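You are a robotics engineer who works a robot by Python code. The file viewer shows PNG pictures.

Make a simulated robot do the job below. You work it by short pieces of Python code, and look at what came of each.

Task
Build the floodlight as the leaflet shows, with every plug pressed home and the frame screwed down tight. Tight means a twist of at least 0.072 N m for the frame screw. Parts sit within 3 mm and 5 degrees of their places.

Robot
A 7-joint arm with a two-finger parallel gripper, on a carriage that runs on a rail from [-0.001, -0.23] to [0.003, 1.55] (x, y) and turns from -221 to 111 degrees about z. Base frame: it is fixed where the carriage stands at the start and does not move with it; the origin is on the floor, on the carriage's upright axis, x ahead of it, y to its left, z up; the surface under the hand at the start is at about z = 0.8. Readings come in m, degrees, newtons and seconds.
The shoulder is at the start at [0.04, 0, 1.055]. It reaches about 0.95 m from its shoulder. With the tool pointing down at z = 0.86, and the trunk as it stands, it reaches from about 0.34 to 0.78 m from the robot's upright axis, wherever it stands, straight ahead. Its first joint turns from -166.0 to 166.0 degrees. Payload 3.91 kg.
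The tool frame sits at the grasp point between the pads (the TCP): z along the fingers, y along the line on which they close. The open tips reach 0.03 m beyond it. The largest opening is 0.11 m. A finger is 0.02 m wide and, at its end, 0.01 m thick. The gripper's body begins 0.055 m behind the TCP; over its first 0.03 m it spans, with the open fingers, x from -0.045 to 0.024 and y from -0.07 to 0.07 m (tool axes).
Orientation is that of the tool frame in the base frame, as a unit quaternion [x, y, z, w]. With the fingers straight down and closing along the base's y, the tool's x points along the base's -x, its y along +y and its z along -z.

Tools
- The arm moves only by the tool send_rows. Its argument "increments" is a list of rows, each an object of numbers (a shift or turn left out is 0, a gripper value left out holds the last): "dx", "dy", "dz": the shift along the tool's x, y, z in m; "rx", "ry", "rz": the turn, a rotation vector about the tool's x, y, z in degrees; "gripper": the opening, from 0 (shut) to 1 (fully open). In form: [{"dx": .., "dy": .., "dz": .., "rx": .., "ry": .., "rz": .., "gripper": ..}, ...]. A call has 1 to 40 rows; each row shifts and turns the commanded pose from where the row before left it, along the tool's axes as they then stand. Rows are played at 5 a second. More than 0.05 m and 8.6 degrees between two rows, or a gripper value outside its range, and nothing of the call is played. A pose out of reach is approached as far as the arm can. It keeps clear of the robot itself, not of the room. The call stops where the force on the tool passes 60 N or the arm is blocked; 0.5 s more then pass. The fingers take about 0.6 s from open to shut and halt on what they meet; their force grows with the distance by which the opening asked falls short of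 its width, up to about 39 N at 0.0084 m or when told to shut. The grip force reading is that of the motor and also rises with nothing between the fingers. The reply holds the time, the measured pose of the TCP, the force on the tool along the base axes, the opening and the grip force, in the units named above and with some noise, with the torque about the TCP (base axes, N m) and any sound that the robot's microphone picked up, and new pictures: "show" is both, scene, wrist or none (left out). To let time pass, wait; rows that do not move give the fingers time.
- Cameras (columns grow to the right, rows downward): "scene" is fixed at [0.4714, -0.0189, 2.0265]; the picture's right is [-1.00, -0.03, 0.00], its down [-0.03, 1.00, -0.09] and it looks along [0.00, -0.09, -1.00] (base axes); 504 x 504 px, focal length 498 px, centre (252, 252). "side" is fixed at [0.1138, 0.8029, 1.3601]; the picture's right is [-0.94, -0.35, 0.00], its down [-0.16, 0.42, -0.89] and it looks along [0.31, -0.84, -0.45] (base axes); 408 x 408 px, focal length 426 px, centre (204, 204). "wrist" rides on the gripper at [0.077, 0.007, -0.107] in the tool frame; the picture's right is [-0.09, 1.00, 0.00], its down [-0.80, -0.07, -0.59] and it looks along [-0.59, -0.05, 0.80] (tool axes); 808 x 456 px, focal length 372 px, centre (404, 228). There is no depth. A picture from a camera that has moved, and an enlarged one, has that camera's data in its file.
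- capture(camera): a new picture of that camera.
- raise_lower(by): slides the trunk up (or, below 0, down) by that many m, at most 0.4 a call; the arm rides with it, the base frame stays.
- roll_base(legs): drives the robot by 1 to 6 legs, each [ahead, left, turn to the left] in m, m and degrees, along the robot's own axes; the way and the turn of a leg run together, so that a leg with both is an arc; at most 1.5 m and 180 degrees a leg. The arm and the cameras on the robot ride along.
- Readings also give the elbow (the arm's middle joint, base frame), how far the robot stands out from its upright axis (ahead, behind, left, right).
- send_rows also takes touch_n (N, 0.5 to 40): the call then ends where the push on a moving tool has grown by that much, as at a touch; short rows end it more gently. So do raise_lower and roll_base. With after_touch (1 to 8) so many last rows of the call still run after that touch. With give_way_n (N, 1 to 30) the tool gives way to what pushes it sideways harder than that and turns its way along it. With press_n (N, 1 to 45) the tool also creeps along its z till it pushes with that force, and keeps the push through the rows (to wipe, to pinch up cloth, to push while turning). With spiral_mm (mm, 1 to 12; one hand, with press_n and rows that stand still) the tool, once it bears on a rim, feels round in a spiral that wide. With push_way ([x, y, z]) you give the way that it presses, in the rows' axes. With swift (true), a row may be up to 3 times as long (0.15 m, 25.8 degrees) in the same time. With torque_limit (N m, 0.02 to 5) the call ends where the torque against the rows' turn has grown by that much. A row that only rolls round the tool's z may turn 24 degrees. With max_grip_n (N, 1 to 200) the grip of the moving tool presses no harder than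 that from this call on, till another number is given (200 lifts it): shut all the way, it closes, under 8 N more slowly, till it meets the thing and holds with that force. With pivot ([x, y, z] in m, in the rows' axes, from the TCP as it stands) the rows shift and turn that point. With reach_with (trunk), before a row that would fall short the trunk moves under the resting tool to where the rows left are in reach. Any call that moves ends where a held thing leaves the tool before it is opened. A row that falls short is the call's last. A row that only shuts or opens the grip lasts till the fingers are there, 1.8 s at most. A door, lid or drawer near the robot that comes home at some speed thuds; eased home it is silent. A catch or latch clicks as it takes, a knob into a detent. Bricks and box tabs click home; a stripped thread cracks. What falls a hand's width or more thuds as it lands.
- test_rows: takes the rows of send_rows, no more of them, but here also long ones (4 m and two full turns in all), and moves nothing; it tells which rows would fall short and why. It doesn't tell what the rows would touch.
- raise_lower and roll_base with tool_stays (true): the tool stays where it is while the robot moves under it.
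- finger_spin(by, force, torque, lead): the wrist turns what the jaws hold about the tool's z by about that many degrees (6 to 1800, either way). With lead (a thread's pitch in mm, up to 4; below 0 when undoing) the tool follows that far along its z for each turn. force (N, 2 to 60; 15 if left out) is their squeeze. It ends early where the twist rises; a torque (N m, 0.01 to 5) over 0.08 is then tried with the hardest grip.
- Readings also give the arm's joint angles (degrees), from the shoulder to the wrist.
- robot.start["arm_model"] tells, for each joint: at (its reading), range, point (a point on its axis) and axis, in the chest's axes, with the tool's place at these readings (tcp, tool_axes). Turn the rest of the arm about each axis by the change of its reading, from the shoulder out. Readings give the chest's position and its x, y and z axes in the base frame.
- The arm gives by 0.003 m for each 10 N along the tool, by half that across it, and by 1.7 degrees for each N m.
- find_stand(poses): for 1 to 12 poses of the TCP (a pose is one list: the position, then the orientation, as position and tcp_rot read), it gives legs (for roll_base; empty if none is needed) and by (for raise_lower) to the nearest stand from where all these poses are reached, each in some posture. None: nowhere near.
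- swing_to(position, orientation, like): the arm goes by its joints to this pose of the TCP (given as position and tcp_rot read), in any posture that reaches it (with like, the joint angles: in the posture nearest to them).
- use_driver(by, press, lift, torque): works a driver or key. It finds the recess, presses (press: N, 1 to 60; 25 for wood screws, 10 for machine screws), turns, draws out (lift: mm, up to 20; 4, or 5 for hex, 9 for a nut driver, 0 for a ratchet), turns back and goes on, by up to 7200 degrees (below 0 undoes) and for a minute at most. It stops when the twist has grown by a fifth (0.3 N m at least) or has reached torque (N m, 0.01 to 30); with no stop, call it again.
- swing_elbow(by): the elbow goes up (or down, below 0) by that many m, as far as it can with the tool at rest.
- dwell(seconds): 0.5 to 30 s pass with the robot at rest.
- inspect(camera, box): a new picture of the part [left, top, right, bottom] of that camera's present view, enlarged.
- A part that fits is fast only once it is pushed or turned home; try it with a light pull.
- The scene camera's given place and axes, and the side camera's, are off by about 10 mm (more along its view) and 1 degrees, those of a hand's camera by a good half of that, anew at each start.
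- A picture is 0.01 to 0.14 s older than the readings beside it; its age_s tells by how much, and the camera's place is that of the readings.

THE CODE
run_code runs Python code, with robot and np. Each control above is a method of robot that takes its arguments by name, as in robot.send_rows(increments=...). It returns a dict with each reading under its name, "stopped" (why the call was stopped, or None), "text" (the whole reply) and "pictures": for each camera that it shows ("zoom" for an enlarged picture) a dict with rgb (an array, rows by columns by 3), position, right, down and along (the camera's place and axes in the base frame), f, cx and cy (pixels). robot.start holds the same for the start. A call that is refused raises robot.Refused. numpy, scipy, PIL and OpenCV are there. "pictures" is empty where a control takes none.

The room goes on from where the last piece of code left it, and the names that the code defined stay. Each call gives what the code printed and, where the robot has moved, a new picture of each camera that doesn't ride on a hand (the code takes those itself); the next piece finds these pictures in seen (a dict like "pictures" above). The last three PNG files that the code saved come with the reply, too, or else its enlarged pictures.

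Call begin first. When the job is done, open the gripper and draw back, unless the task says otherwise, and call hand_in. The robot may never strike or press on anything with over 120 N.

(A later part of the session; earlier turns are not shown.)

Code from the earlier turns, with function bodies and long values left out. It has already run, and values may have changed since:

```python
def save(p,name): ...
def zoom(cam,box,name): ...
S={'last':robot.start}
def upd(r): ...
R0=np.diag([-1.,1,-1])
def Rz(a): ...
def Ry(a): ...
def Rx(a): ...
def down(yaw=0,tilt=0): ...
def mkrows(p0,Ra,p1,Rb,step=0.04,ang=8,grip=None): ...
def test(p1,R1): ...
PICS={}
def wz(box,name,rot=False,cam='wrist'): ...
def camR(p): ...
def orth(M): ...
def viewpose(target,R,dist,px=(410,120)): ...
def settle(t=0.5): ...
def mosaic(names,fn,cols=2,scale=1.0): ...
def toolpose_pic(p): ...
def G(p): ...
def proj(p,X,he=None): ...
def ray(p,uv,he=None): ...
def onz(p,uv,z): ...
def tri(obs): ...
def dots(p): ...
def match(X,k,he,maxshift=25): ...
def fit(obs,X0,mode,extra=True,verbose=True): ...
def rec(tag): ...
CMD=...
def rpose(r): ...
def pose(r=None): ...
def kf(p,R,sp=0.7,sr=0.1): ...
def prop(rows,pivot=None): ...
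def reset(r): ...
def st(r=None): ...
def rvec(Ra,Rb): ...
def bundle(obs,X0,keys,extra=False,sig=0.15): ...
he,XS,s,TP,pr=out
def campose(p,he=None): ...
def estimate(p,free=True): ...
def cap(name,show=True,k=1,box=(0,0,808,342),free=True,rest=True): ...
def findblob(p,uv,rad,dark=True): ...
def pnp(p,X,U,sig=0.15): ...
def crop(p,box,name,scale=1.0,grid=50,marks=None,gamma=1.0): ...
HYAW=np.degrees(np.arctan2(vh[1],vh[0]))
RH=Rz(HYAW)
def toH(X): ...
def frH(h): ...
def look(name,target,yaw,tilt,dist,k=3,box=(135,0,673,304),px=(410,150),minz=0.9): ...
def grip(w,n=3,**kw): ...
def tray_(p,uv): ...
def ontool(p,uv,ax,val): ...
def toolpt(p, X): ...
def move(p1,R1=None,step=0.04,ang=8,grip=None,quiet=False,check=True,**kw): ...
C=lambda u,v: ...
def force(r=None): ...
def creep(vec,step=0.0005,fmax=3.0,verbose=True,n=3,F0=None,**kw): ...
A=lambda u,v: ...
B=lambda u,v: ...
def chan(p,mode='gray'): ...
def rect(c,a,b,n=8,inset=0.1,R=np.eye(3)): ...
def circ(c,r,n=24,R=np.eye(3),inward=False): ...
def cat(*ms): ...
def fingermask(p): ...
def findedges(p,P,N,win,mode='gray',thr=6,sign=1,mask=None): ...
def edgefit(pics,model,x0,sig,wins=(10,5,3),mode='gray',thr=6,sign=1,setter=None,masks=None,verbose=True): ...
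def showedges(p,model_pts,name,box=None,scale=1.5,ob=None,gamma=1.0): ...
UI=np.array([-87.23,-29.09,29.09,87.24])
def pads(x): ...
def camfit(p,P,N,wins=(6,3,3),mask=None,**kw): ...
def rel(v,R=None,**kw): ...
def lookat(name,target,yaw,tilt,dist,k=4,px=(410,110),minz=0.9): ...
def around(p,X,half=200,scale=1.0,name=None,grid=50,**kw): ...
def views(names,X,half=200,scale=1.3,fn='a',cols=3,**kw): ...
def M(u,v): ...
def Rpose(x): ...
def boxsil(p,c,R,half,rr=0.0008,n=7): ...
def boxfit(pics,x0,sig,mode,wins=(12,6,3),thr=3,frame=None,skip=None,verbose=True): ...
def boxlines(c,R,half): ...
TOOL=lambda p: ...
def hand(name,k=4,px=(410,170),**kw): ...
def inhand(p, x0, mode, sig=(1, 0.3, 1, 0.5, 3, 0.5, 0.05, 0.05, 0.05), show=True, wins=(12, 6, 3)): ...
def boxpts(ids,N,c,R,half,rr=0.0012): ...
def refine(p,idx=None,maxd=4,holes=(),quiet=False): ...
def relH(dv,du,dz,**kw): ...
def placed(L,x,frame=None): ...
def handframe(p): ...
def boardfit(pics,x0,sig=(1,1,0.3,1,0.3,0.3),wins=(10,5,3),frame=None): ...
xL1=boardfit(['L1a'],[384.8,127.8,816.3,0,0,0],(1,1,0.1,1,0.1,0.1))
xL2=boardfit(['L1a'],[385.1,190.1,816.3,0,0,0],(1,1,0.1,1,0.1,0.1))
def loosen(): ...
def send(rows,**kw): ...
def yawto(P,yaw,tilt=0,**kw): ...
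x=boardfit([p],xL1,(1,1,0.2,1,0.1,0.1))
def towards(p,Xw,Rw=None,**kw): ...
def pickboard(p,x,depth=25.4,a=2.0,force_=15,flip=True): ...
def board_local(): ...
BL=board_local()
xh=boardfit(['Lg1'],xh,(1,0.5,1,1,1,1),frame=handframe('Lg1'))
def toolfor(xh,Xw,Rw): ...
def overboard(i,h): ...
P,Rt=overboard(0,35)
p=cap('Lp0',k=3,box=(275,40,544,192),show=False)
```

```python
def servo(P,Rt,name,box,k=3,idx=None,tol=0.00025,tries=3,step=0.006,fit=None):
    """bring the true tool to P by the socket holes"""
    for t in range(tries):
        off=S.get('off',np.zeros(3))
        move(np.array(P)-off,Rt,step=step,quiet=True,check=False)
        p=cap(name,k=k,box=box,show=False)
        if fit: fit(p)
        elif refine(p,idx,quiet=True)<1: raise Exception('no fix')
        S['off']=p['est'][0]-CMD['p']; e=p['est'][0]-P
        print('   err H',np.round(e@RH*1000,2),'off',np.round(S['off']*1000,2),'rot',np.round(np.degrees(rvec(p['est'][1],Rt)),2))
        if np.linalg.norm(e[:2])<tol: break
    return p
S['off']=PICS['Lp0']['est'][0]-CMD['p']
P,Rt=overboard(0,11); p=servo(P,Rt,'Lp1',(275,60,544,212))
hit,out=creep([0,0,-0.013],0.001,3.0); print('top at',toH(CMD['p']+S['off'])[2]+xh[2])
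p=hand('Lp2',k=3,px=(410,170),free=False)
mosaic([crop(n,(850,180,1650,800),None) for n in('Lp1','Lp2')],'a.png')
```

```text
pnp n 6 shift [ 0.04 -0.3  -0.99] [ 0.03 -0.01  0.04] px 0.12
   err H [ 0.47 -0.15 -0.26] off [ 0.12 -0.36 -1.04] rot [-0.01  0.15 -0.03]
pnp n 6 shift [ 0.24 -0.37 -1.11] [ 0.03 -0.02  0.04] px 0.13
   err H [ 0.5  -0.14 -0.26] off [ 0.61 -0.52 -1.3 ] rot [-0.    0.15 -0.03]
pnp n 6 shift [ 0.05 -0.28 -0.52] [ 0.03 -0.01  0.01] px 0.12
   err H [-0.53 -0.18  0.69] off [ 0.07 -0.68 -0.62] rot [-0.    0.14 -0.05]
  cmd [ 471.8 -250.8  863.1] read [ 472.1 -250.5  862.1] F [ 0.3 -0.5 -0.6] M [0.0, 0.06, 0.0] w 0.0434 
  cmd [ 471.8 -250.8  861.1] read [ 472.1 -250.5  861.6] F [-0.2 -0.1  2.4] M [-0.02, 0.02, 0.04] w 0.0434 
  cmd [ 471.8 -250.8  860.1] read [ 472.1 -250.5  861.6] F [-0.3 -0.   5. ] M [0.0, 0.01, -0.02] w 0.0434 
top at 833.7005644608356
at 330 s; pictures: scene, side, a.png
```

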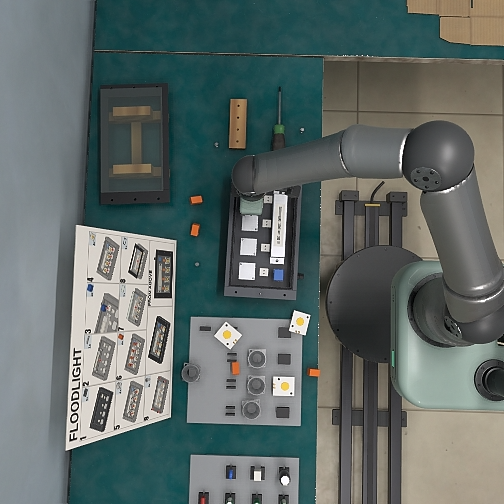

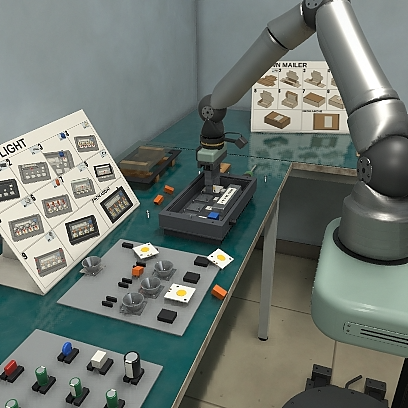

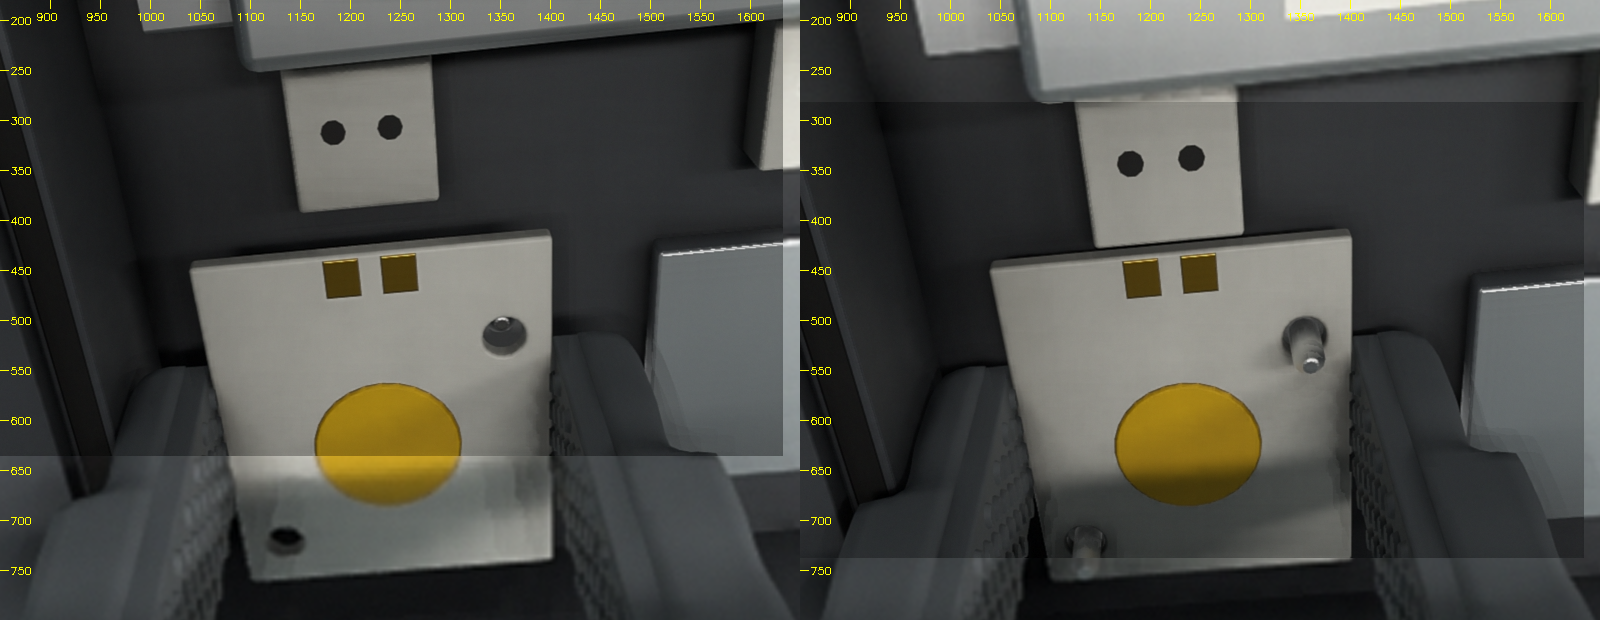

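```python
def release(w,up=0.001):
    if up: rel([0,0,up],quiet=True)
    r=grip(w,n=4); st(r)
    hit,_=creep([0,0,0.009],0.003,2.5,F0=np.zeros(3),verbose=True)
    if hit: raise Exception('caught on something')
    rel([0,0,0.03],step=0.008,quiet=True); CMD['vp']=max(CMD['vp'],0.4**2)
    rel([0,0,0.05],step=0.02,quiet=True); st()
release(0.0468)
p=hand('t',k=2,px=(404,114)); refine(p); boardfit([p],np.r_[frH([40.05,UI[0],835.1])*1000,HYAW+180,0,0],(1,1,1,1,1,1)); crop(p,(404,0,1212,456),'b')
yawto([0.387,0.1898,0.93],179.8,grip=0.052/0.11); print(S['last']['joint angles'])
move([0.387,0.1898,0.875],step=0.015)
p=hand('Lg0',k=3,px=(410,140))
x=boardfit([p],xL2,(1,1,0.5,1,0.1,0.1)); print(p['est'][0],CMD['p'])
showedges(p,placed(BL,x)[0],'a',scale=1.5);
```

```text
t 332.0 p [ 0.4718 -0.2503  0.8606] d_cmd [-0.   0.5 -0.5] ypr [-1.9  0.2 -0. ] F [-0.33, 2.12, 2.51] M [-0.04, 0.03, -0.03] w 0.0467 ff 0.0 stop None
  cmd [ 471.8 -250.8  864.1] read [ 472.5 -248.8  862.7] F [ 0.2  2.4 -2.8] M [0.1, -0.01, 0.0] w 0.0467 
Traceback (most recent call last):
  File "code58", line 9, in <module>
    release(0.0468)
    ~~~~~~~^^^^^^^^
  File "code58", line 6, in release
    if hit: raise Exception('caught on something')
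            ^^^^^^^^^^^^^^^^^^^^^^^^^^^^^^^^^^^^^^
Exception: caught on something
at 333 s; pictures: scene, side
```

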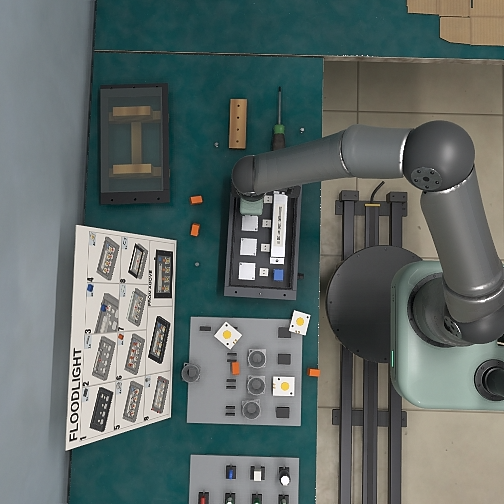

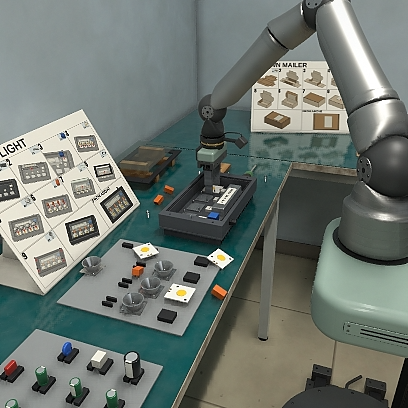

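```python
relH(0,0.9,0.5); print(force(settle(1)))
hit,_=creep([0,0,0.009],0.003,2.5,F0=np.zeros(3),verbose=True)
if not hit:
    rel([0,0,0.03],step=0.008,quiet=True); CMD['vp']=max(CMD['vp'],0.4**2)
    rel([0,0,0.04],step=0.02,quiet=True); st()
    p=hand('t',k=2,px=(404,114)); refine(p); x=boardfit([p],np.r_[frH([40.05,UI[0],835.1])*1000,HYAW+180,0,0],(1,1,1,1,1,1)); print(toH(x[:3]/1000)); crop(p,(404,0,1212,456),'b')
```

```text
[-0.06  0.84 -0.52]
  cmd [ 471.6 -250.   873.8] read [ 471.2 -250.1  874. ] F [0.1 0.  0.1] M [-0.04, 0.0, 0.02] w 0.0472 
t 339.2 p [ 0.472  -0.2493  0.9433] d_cmd [ 0.3  0.6 -0.3] ypr [-1.9  0.2 -0. ] F [0.3, -0.6, -0.4] M [0.01, 0.04, 0.01] w 0.0472 ff 0.1 stop None
pnp n 7 shift [-0.36  0.02 -0.25] [ 0.04  0.01 -0.03] px 0.05
   at H [ 35.88 -86.03 942.7 ] cmd [ 36.31 -85.93 943.2 ] rot err [-0.01  0.09 -0.04]
edgefit n 60 of 64 inl 59 med|r| 0.15 x [ 474.666 -250.806  835.565  177.863   -0.027    0.139]
[ 39.397  -86.5306 835.5654]
at 340 s; pictures: scene, side, b.png
```

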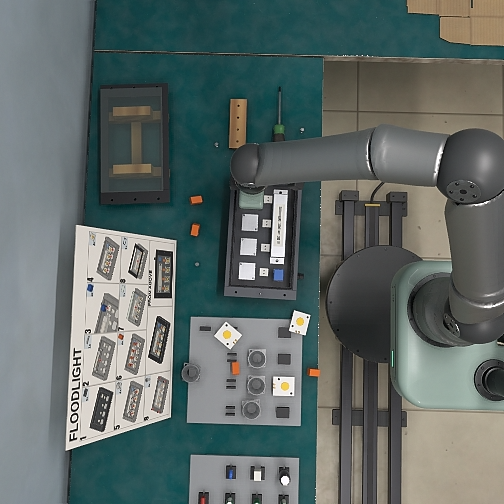

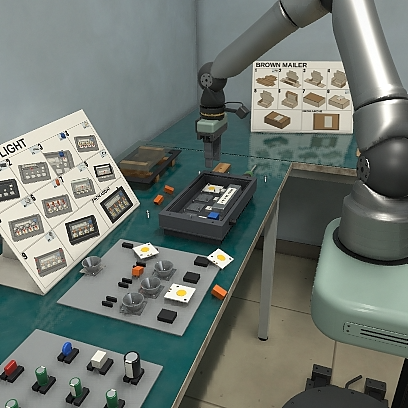

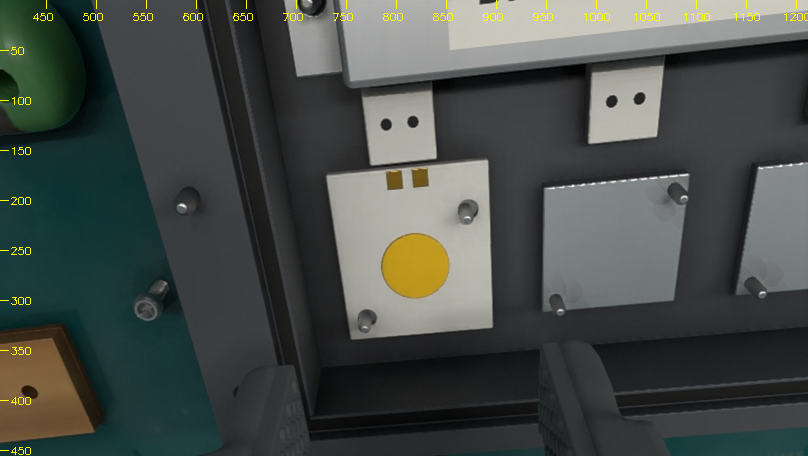

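```python
def release(w,up=0.001,du=0):
    t=CMD['R'].T@(RH@np.array([0,du/1000,up]))
    r=send([dict(dx=float(t[0]),dy=float(t[1]),dz=float(t[2]),gripper=w/0.11)]+[{'dx':0}]*5); st(r)
    hit,_=creep([0,0,0.009],0.003,3.0,F0=np.zeros(3),verbose=True)
    if hit: raise Exception('caught on something')
    rel([0,0,0.03],step=0.008,quiet=True); CMD['vp']=max(CMD['vp'],0.4**2)
    rel([0,0,0.04],step=0.02,quiet=True); st()
yawto([0.387,0.1898,0.93],179.8,grip=0.052/0.11); print(S['last']['joint angles'])
move([0.387,0.1898,0.875],step=0.015)
p=hand('Lg0',k=3,px=(410,140))
x=boardfit([p],xL2,(1,1,0.5,1,0.1,0.1)); print(p['est'][0],CMD['p'])
assert np.linalg.norm(x[:3]-xL2[:3])<2.5
pickboard('Lg0',x)
rel([0,0,0.015],step=0.004); rel([0,0,0.04],step=0.015)
p=hand('Lg1',k=3,px=(410,190))
xh=boardfit([p],[2,0,-25.4,180,0,0],(1,0.5,1,1,1,1),frame=handframe(p))
showedges(p,placed(BL,xh,handframe(p))[0],'a',scale=1.5);
```

```text
t 342.5 p [ 0.4284 -0.032   0.9372] d_cmd [-0.8 -1.6  0.5] ypr [89.4  0.1 -0.2] F [0.0, 0.2, 0.5] M [-0.04, -0.01, 0.02] w 0.0521 ff 0.0 stop None
t 345.4 p [0.3864 0.1892 0.93  ] d_cmd [-0.5 -0.5 -0. ] ypr [-179.9    0.2    0. ] F [0.0, -0.8, 0.1] M [-0.02, -0.02, 0.02] w 0.0521 ff 0.0 stop None
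[31.8, 49.2, 79.0, 126.1, -59.4, 59.9, -98.3]
t 346.6 p [0.387  0.1891 0.875 ] d_cmd [ 0.  -0.6  0. ] ypr [179.9   0.1   0.1] F [1.1, 0.2, -0.6] M [-0.02, -0.01, -0.02] w 0.0521 ff 0.1 stop None
edgefit n 56 of 64 inl 56 med|r| 0.24 x [386.051 190.573 818.379  -0.292  -0.003   0.013]
[0.3872 0.1896 0.875 ] [0.3871 0.1897 0.875 ]
  cmd [387.9 190.7 843.7] read [386.2 189.7 843.2] F [-0.2  0.4  0.4] M [0.02, -0.01, 0.01] w 0.0521 
t 354.9 p [0.3862 0.1897 0.8432] d_cmd [-1.7 -1.  -0.5] ypr [179.9   0.2   0.1] F [0.06, -0.04, 0.2] M [0.04, 0.0, 0.01] w 0.0431 ff 12.3 stop None
t 356.1 p [0.3878 0.192  0.8561] d_cmd [-0.1  1.3 -2.6] ypr [179.9   0.1  -0. ] F [-0.5, -0.2, 0.0] M [0.0, 0.01, 0.02] w 0.0431 ff 12.3 stop None
t 357.1 p [0.3873 0.1915 0.8989] d_cmd [-0.6  0.8  0.2] ypr [179.9   0.2   0.1] F [0.8, -0.8, 0.2] M [-0.02, -0.01, -0.02] w 0.0431 ff 12.2 stop None
edgefit n 37 of 64 inl 35 med|r| 0.32 x [  2.313  -0.067 -25.259 179.792  -0.044   0.155]
at 358 s; pictures: scene, side, a.png
```

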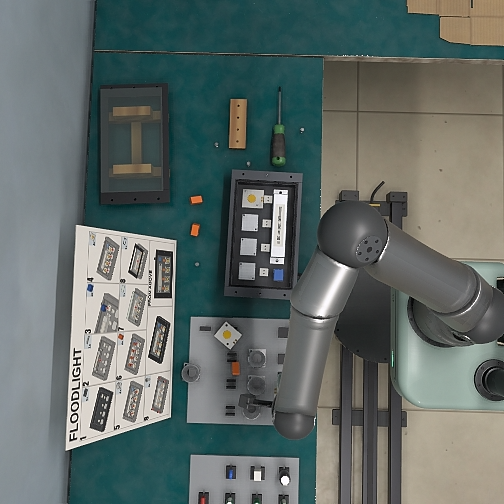

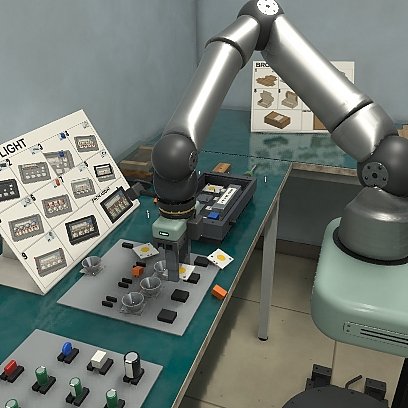

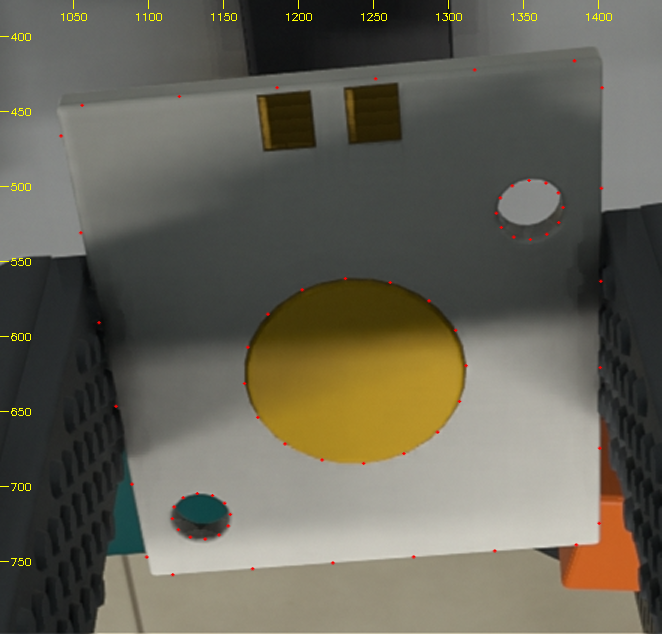

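```python
def servo(P,Rt,name,box,k=3,idx=None,tol=0.00042,tries=3,step=0.006,fit=None):
    for t in range(tries):
        off=S.get('off',np.zeros(3))
        if t>0: move(np.array(P)-off+[0,0,0.005],Rt,step=step,quiet=True,check=False)
        move(np.array(P)-off,Rt,step=step,quiet=True,check=False)
        p=cap(name,k=k,box=box,show=False)
        if fit: fit(p)
        elif refine(p,idx,quiet=True)<1: raise Exception('no fix')
        S['off']=p['est'][0]-CMD['p']; e=p['est'][0]-P
        print('   err H',np.round(e@RH*1000,2),'off',np.round(S['off']*1000,2),'rot',np.round(np.degrees(rvec(p['est'][1],Rt)),2))
        if np.linalg.norm(e[:2])<tol: break
    return p
def placeboard(i,du=0):
    P,Rt=overboard(i,35); move(P,Rt,step=0.015,quiet=True)
    p=cap('Lp0',k=3,box=(275,40,544,192),show=False); refine(p,range(8)); S['off']=p['est'][0]-CMD['p']
    P,Rt=overboard(i,11); p=servo(P+RH@[0,du/1000,0],Rt,'Lp1',(275,60,544,212),idx=range(8))
    hit,out=creep([0,0,-0.014],0.001,2.5); top=toH(CMD['p']+S['off'])[2]+xh[2]; print('top at',top)
    p=hand('Lp2',k=3,px=(410,185),free=False)
    mosaic([crop(n,(850,180,1650,800),None) for n in('Lp1','Lp2')],'a.png')
    return top
rel([0,0,0.05],step=0.02,quiet=True)
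P,Rt=overboard(3,85)
yawto(P,HYAW,step=0.03,ang=7); print(S['last']['joint angles'])
placeboard(3,-0.3)
```

```text
t 361.5 p [0.4333 0.0556 0.9463] d_cmd [-0.1 -1.2 -0.6] ypr [88.9 -0.3 -0.3] F [-0.8, -0.5, -0.6] M [0.0, -0.04, 0.0] w 0.0431 ff 12.6 stop None
t 364.6 p [ 0.479  -0.0774  0.9454] d_cmd [-0.2 -0.3  0. ] ypr [-1.9  0.1  0.2] F [1.0, -0.9, -0.4] M [0.01, 0.0, -0.01] w 0.0431 ff 12.4 stop None
[45.2, 28.2, 42.9, 116.0, -26.4, 45.8, 15.2]
pnp n 7 shift [ 0.1   0.87 -0.09] [ 0.01 -0.01 -0.03] px 0.09
   at H [ 38.06  88.68 895.06] cmd [ 37.86  87.5  895.28] rot err [ 0.05  0.08 -0.01]
pnp n 6 shift [ 0.19  0.39 -0.34] [ 0.01 -0.01 -0.03] px 0.11
   err H [ 0.34 -0.44  0.12] off [ 0.38  0.6  -0.21] rot [ 0.05  0.09 -0.02]
pnp n 6 shift [ 0.52 -0.05 -0.11] [ 0.01 -0.01 -0.04] px 0.09
   err H [ 0.34 -0.58  0.22] off [0.7  0.01 0.02] rot [ 0.05  0.09 -0.02]
pnp n 6 shift [ 0.51 -0.15  0.12] [-0.01 -0.   -0.02] px 0.08
   err H [-0.63 -0.7   0.19] off [ 0.04 -0.66  0.2 ] rot [ 0.05  0.12 -0.01]
  cmd [478.5 -77.4 869.3] read [477.6 -78.1 869.5] F [-0.6  0.4  0.1] M [0.0, 0.0, 0.05] w 0.0431 
  cmd [478.5 -77.5 860.3] read [479.  -78.  861.8] F [-0.1  0.1  1.2] M [-0.02, -0.01, 0.01] w 0.0431 
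  cmd [478.5 -77.5 859.3] read [477.6 -77.7 862.3] F [0.2 0.2 2.8] M [-0.04, -0.01, -0.01] w 0.0431 
top at 834.2712777506111
at 383 s; pictures: scene, side, a.png
```

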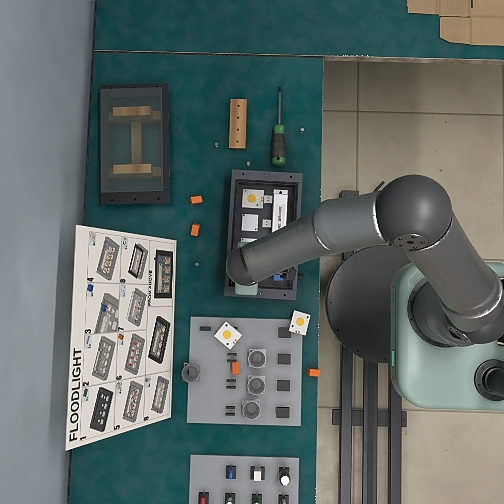

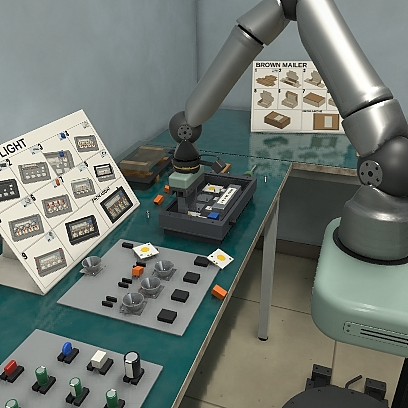

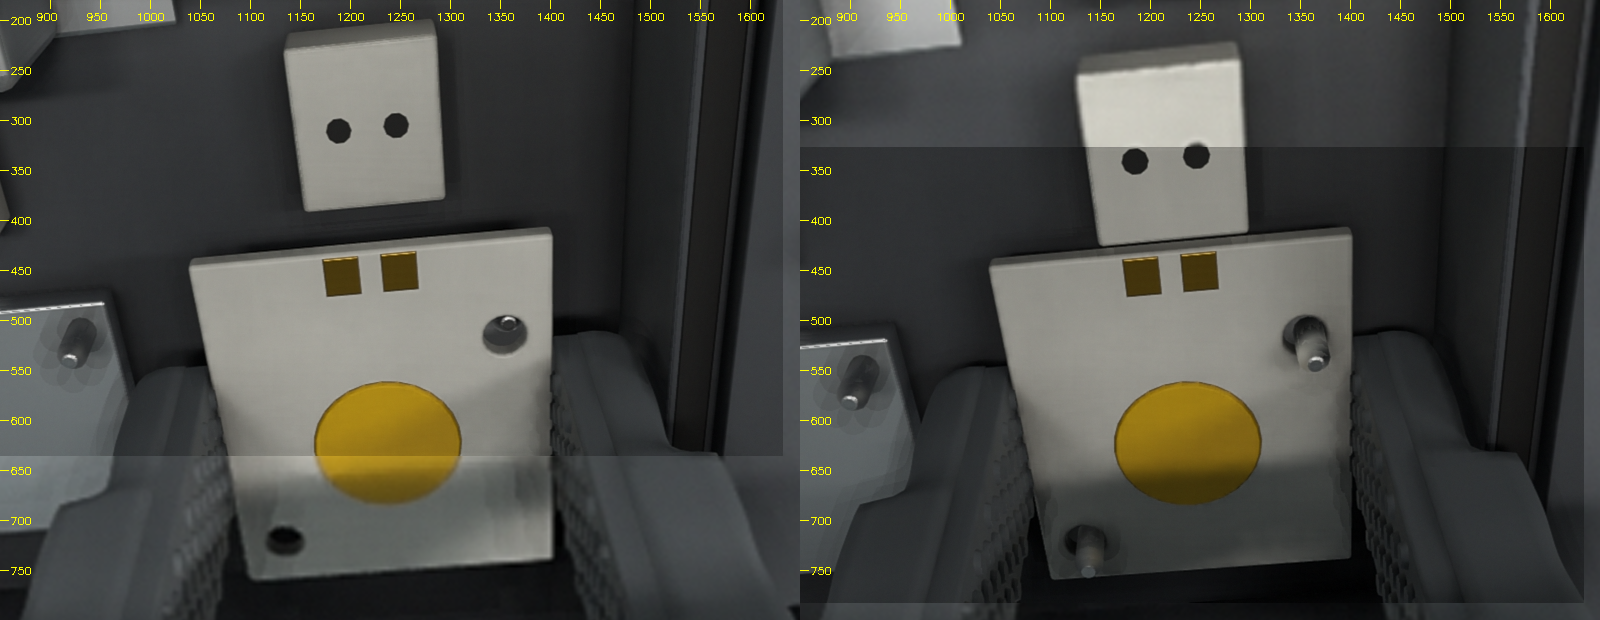

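```python
release(0.0466,du=0)
grip(0.11)
p=hand('t',k=2,px=(404,114)); refine(p,range(8)); x=boardfit([p],np.r_[frH([40.05,UI[3],835.1])*1000,HYAW+180,0,0],(1,1,1,1,1,1)); print(toH(x[:3]/1000))
tb=[0.525,0.073,0.815]
lookat('L3a',tb,0,-25,0.25,k=3,px=(410,130))
lookat('L3b',tb,-50,10,0.25,k=3,px=(410,150)); S['yaw']=-50
xL3=boardfit(['L3a','L3b'],[525.8,72.6,815.2,141.7,0,0],(1,1,1,1,1,1),wins=(14,7,3))
def fingerlines(P,Rt,w,z=(30,)):
    L=[]
    for s in(1,-1):
        for zz in z:
            q=np.array([[-10,s*w/2,zz],[10,s*w/2,zz],[10,s*(w/2+10.5),zz],[-10,s*(w/2+10.5),zz],[-10,s*w/2,zz]])/1000
            L.append(P+q@Rt.T)
    return L
Rb=Rpose(xL3); Rt=Rb@Rz(180)@R0; P=xL3[:3]/1000+Rb@np.array([2,0,25.4])/1000
views(['L3a','L3b'],tb,half=260,scale=1.4,marks=fingerlines(P,Rt,52)+[np.array([q]) for q in placed(BL,xL3)[0][::3]]);
```

```text
t 384.5 p [ 0.4794 -0.0776  0.8596] d_cmd [ 0.9 -0.1 -0.7] ypr [-1.8  0.1  0.1] F [0.02, 0.06, 0.09] M [-0.01, 0.01, 0.0] w 0.0462 ff 0.1 stop None
  cmd [478.5 -77.5 869.3] read [479.  -77.5 868.3] F [ 0.1  0.1 -0. ] M [-0.03, 0.02, 0.02] w 0.0462 
t 389.4 p [ 0.4782 -0.0754  0.9395] d_cmd [-0.3  1.7  0.1] ypr [-1.8  0.1  0.1] F [0.7, -0.5, -0.6] M [0.01, -0.03, 0.0] w 0.0462 ff 0.2 stop None
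pnp n 8 shift [ 0.13 -0.32 -0.15] [ 0.02 -0.01 -0.  ] px 0.06
   at H [ 37.2   86.89 938.66] cmd [ 37.03  87.21 939.07] rot err [-0.02  0.06  0.  ]
edgefit n 58 of 64 inl 56 med|r| 0.16 x [480.875 -77.83  835.509 177.872  -0.046   0.112]
[ 39.382   86.5563 835.5093]
edgefit n 122 of 128 inl 78 med|r| 0.69 x [524.722  73.456 815.976 141.637   0.289   0.339]
at 396 s; pictures: scene, side, a.png
```

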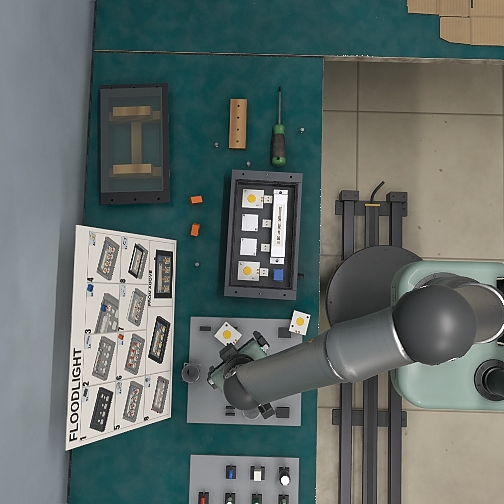

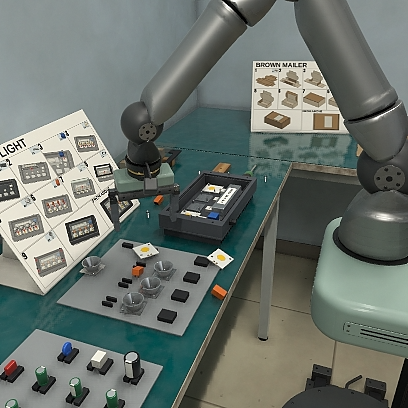

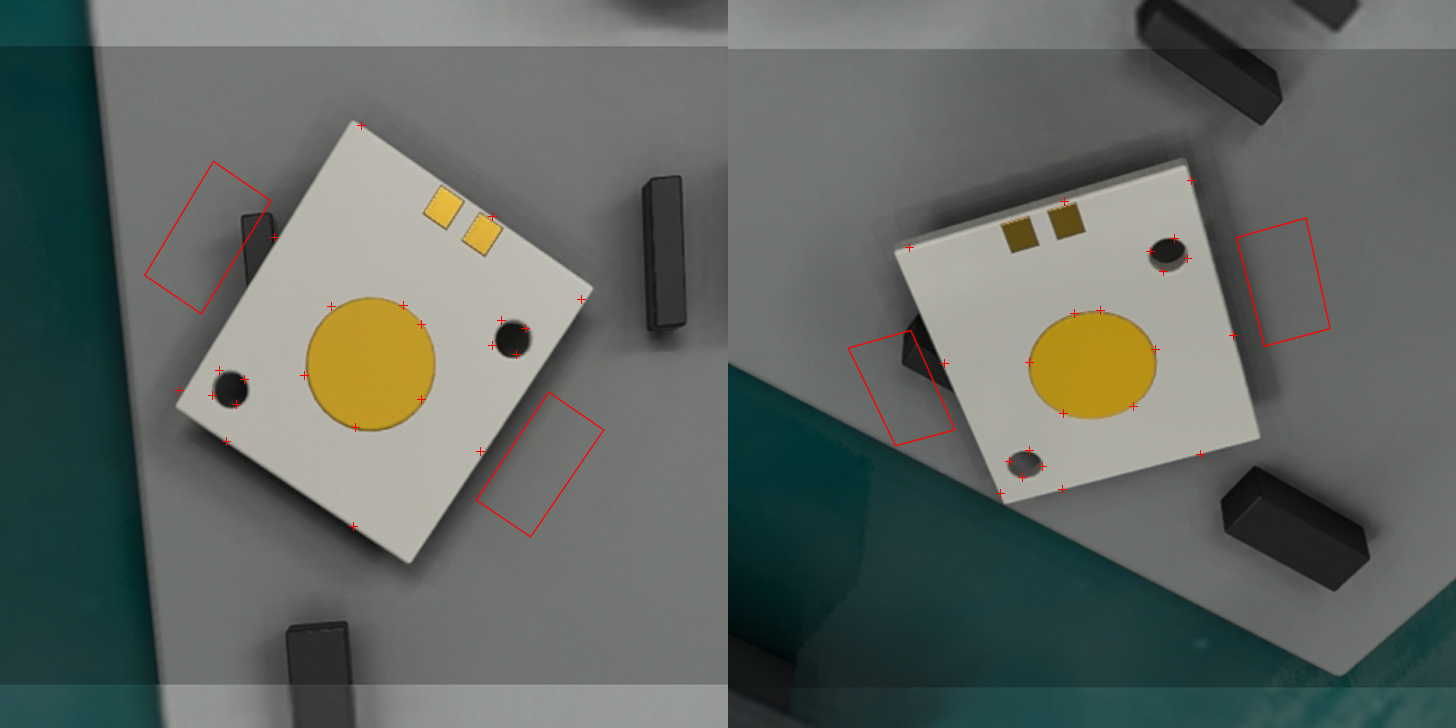

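```python
for uv in((247,287),(241,216),(272,213),(275,245)):
    n,u=M(*uv); X=onz(n,u,0.813); print(np.round(Rb.T@(X*1000-xL3[:3]),1))
x0=xL3.copy(); x0[4:]=0
Rb=Rpose(x0); Rt=Rb@Rz(180)@R0; P=x0[:3]/1000+Rb@np.array([-14,0,25.4])/1000
move(P+[0,0,0.09],Rt,grip=0.052/0.11); S['yaw']=x0[3]-180
move(P+[0,0,0.032],Rt,step=0.015)
p=hand('Lg0',k=3,px=(410,110))
x=boardfit([p],x0,(1,1,0.5,1,0.1,0.1)); print(p['est'][0],CMD['p'])
Rb=Rpose(x); P=x[:3]/1000+Rb@np.array([-14,0,25.4])/1000
views([p],x[:3]/1000,half=300,scale=1.3,marks=fingerlines(P,Rt,44,(28.4,))+[np.array([q]) for q in placed(BL,x)[0][::3]]);
```

```text
[-0.8 22.  -3.1]
[ 7.5 28.4 -3.1]
[10.5 24.7 -3.1]
[ 6.8 21.7 -3.1]
t 396.6 p [0.5366 0.0631 0.9306] d_cmd [ 0.8 -1.5 -0.7] ypr [-38.3   0.3   0. ] F [0.2, -0.1, -0.5] M [0.0, -0.02, 0.02] w 0.0922 ff 0.8 stop None
t 398.1 p [0.5367 0.0641 0.8729] d_cmd [ 0.9 -0.6 -0.4] ypr [-38.2   0.1   0.1] F [-1.4, -0.4, 0.8] M [0.03, 0.01, 0.02] w 0.0619 ff 0.0 stop None
edgefit n 64 of 64 inl 63 med|r| 0.23 x [525.248  73.859 816.628 141.728   0.002   0.011]
[0.5361 0.0642 0.8731] [0.5359 0.0645 0.8733]
at 399 s; pictures: scene, side, a.png
```

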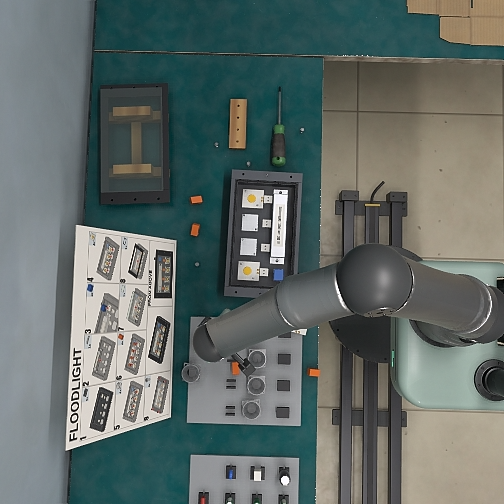

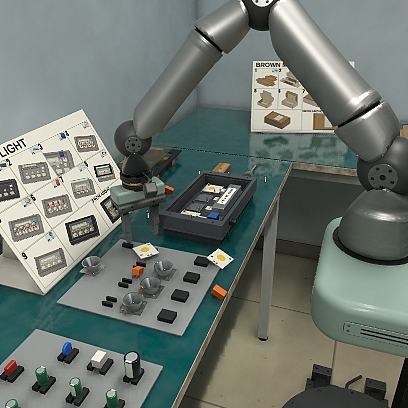

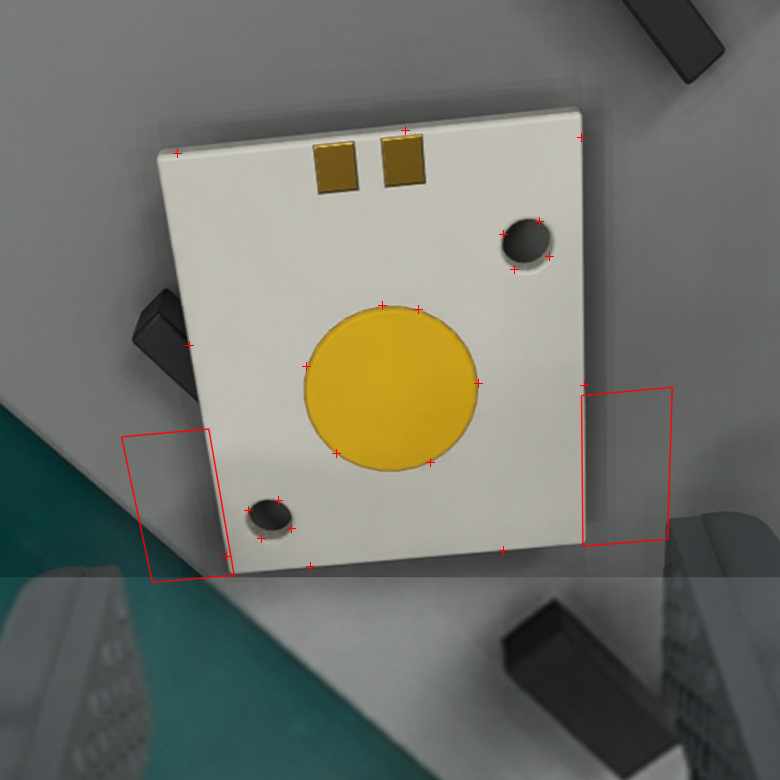

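```python
st(grip(0.052,n=4))
pickboard('Lg0',x,a=-13.5,force_=18)
rel([0,0,0.015],step=0.004); rel([0,0,0.04],step=0.015)
p=hand('Lg1',k=3,px=(410,165))
xh=boardfit([p],[-13.5,0,-25.4,180,0,0],(1,0.5,1,1,1,1),frame=handframe(p))
showedges(p,placed(BL,xh,handframe(p))[0],'a',scale=1.5);
```

```text
t 400.2 p [0.5368 0.0638 0.8729] d_cmd [ 0.9 -0.7 -0.4] ypr [-38.2   0.1   0.1] F [0.17, 0.15, 0.31] M [0.02, -0.03, -0.02] w 0.0519 ff 0.0 stop None
  cmd [535.7  65.8 842.1] read [537.3  65.5 841.8] F [0.1 0.7 0. ] M [0.01, 0.0, 0.02] w 0.0519 
t 408.0 p [0.5373 0.0655 0.8418] d_cmd [ 1.6 -0.3 -0.3] ypr [-38.2   0.1   0.1] F [0.1, 0.05, 0.03] M [0.02, -0.02, 0.0] w 0.0428 ff 18.5 stop None
t 409.2 p [0.5364 0.0655 0.8582] d_cmd [ 0.7 -0.3  1.1] ypr [-38.2   0.1   0.1] F [0.3, 0.1, 0.1] M [0.0, -0.04, -0.05] w 0.0428 ff 18.6 stop None
t 410.2 p [0.537  0.0665 0.8969] d_cmd [ 1.3  0.7 -0.2] ypr [-38.1   0.1   0.1] F [-0.2, -0.2, -0.3] M [0.01, 0.02, -0.05] w 0.0428 ff 19.2 stop None
edgefit n 56 of 64 inl 55 med|r| 0.26 x [-13.837   0.043 -25.724 179.76    0.245   0.665]
at 411 s; pictures: scene, side, a.png
```

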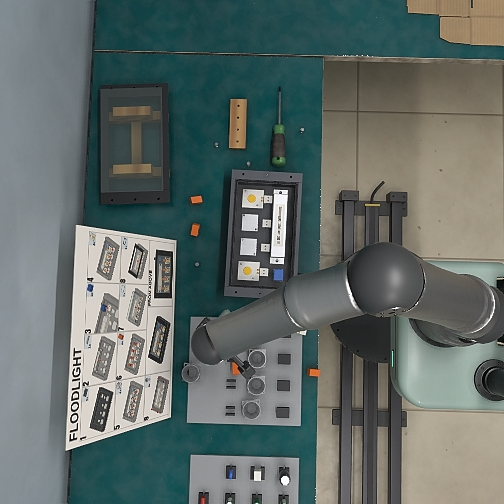

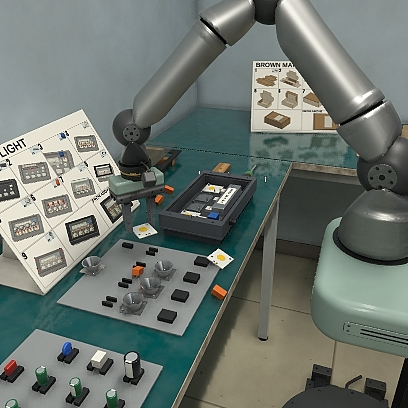

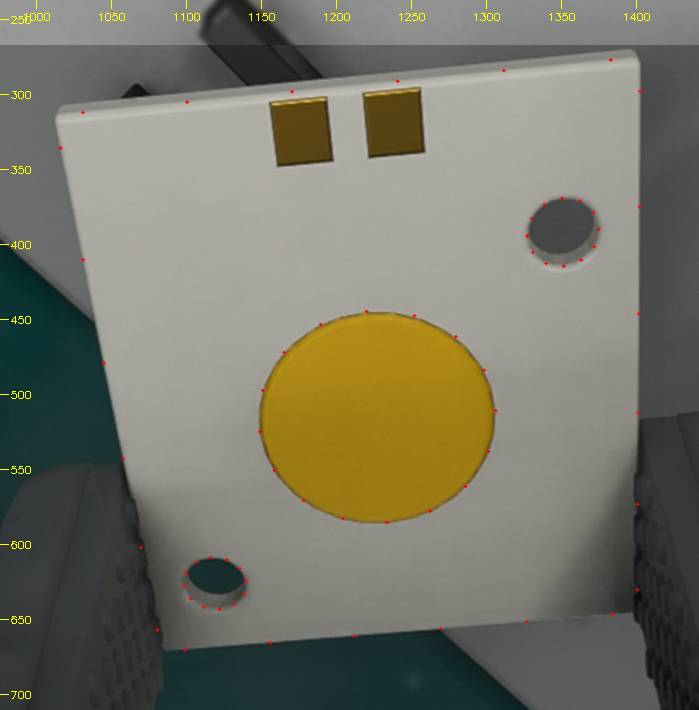

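```python
def placeboard(i,du=0,y0=40):
    P,Rt=overboard(i,35); move(P,Rt,step=0.015,quiet=True)
    p=cap('Lp0',k=3,box=(275,y0,544,y0+152),show=False); refine(p,range(8)); S['off']=p['est'][0]-CMD['p']
    P,Rt=overboard(i,11); p=servo(P+RH@[0,du/1000,0],Rt,'Lp1',(275,y0+20,544,y0+172),idx=range(8),tol=0.0006)
    hit,out=creep([0,0,-0.014],0.001,2.5); top=toH(CMD['p']+S['off'])[2]+xh[2]; print('top at',top)
    p=hand('Lp2',k=3,px=(410,145+y0),free=False)
    mosaic([crop(n,(850,100,1650,800),None) for n in('Lp1','Lp2')],'a.png')
    return top
xh[4:]=0
rel([0,0,0.05],step=0.02,quiet=True)
P,Rt=overboard(1,85)
yawto(P,HYAW,step=0.03,ang=7)
placeboard(1,0,0)
```

```text
t 414.0 p [ 0.4919 -0.1931  0.9455] d_cmd [ 0.6  0.8 -0.3] ypr [-2.2  0.1 -0.1] F [-0.3, 0.0, -0.9] M [-0.02, 0.02, -0.04] w 0.0428 ff 18.9 stop None
pnp n 7 shift [-0.15 -0.49 -0.05] [0.01 0.   0.04] px 0.36
   at H [ 53.98 -29.93 895.59] cmd [ 54.   -29.21 895.73] rot err [0.06 0.06 0.15]
pnp n 6 shift [-0.25 -0.69 -0.03] [0.05 0.   0.07] px 0.09
   err H [ 0.07 -0.24  0.65] off [-0.11 -0.88  0.33] rot [0.08 0.18 0.17]
  cmd [ 491.4 -193.2  860.3] read [ 491.7 -191.9  861.2] F [-0.2  0.   3. ] M [0.07, 0.03, 0.04] w 0.0428 
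top at 834.8848102783348
at 429 s; pictures: scene, side, a.png
```

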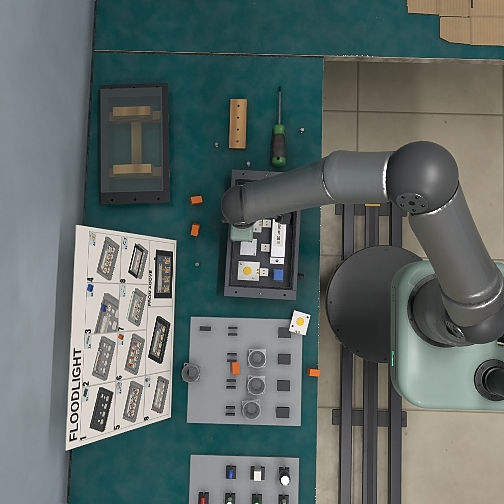

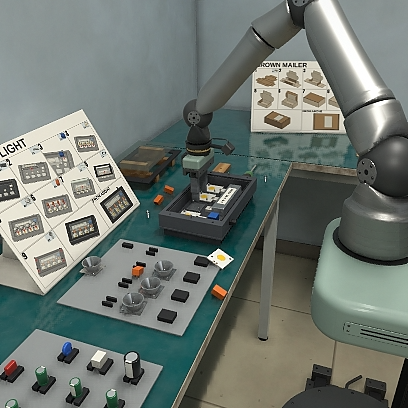

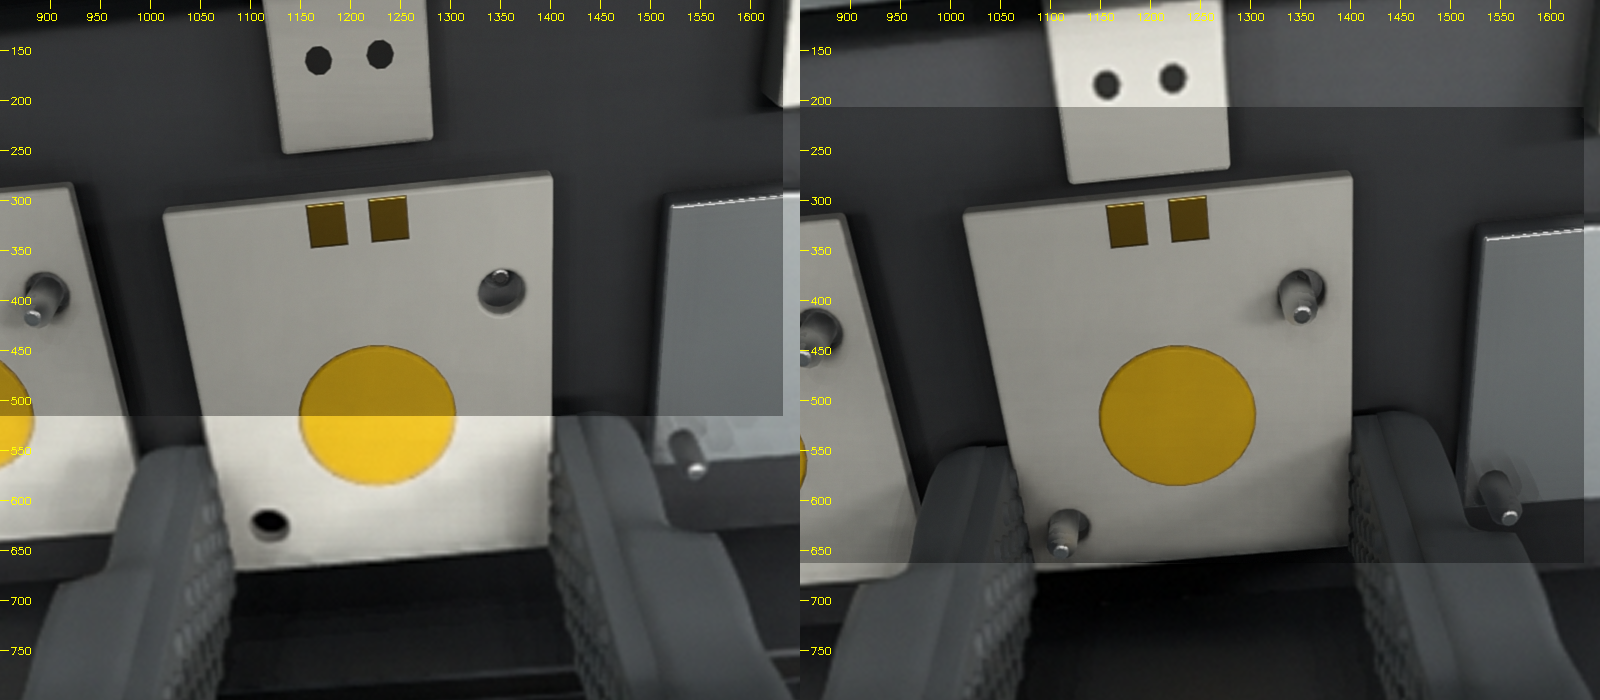

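```python
release(0.0468,du=0)
grip(0.11,max_grip_n=39)
p=hand('t',k=2,px=(404,114)); refine(p,range(8)); x=boardfit([p],np.r_[frH([40.05,UI[1],835.1])*1000,HYAW+180,0,0],(1,1,1,1,1,1)); print(toH(x[:3]/1000))
tb=[0.352,0.04,0.81]
lookat('L0a',tb,0,-25,0.25,k=3,px=(410,130))
lookat('L0b',tb,-90,-10,0.26,k=3,px=(410,130)); S['yaw']=-90
xL0=boardfit(['L0a','L0b'],[351.2,38.2,809.4,75.6,-3,-17],(1,1,1,2,2,2),wins=(14,7,3))
Rb=Rpose(xL0); Rt=Rb@Rz(-90)@R0; P=xL0[:3]/1000+Rb@np.array([3,0,25.4])/1000
views(['L0a','L0b'],tb,half=260,scale=1.4,marks=fingerlines(P,Rt,58)+[np.array([q]) for q in placed(BL,xL0)[0][::3]]);
print(np.round(np.array(fingerlines(P,Rt,58))*1000,1))
test(P,Rt)
```

```text
t 430.8 p [ 0.4917 -0.1919  0.8612] d_cmd [ 0.3  1.3 -0.1] ypr [-1.6  0.2  0.1] F [-0.07, -0.11, 0.06] M [0.0, -0.02, 0.02] w 0.047 ff 0.1 stop None
  cmd [ 491.4 -193.2  870.3] read [ 491.9 -193.8  869.5] F [ 0.2 -0.5  0.2] M [0.01, 0.0, -0.02] w 0.047 
t 435.8 p [ 0.4911 -0.1935  0.941 ] d_cmd [-0.3 -0.2  0.7] ypr [-1.7  0.1  0.1] F [-0.3, -0.3, -0.3] M [-0.03, 0.02, -0.05] w 0.047 ff 0.0 stop None
pnp n 6 shift [-0.48 -0.49 -0.34] [0.   0.01 0.02] px 0.06
   at H [ 53.51 -29.04 940.23] cmd [ 54.   -28.5  940.46] rot err [0.06 0.09 0.12]
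edgefit n 61 of 64 inl 58 med|r| 0.18 x [ 477.325 -192.771  835.778  178.175   -0.111    0.067]
[ 39.9672 -28.4376 835.7782]
edgefit n 128 of 128 inl 79 med|r| 0.74 x [351.92   39.557 811.896  76.016  -4.203 -18.263]
[[[370.3  68.  813. ]
  [351.9  73.  806.8]
  [354.5  83.2 807.5]
  [372.8  78.1 813.8]
  [370.3  68.  813. ]]

 [[356.3  11.8 808.8]
  [338.   16.9 802.5]
  [335.4   6.7 801.7]
  [353.8   1.7 808. ]
  [356.3  11.8 808.8]]]
would fall short: row 6, 7, 8, 9, 10 (row 6: joint 4 at its end (1 is at the shoulder); short by 0.008 m and 6.0 degrees; the last pose is in reach with the trunk moved by -0.2 m; with reach_with the robot looks for a place from which the rows are in reach)
at 443 s; pictures: scene, side, a.png
```

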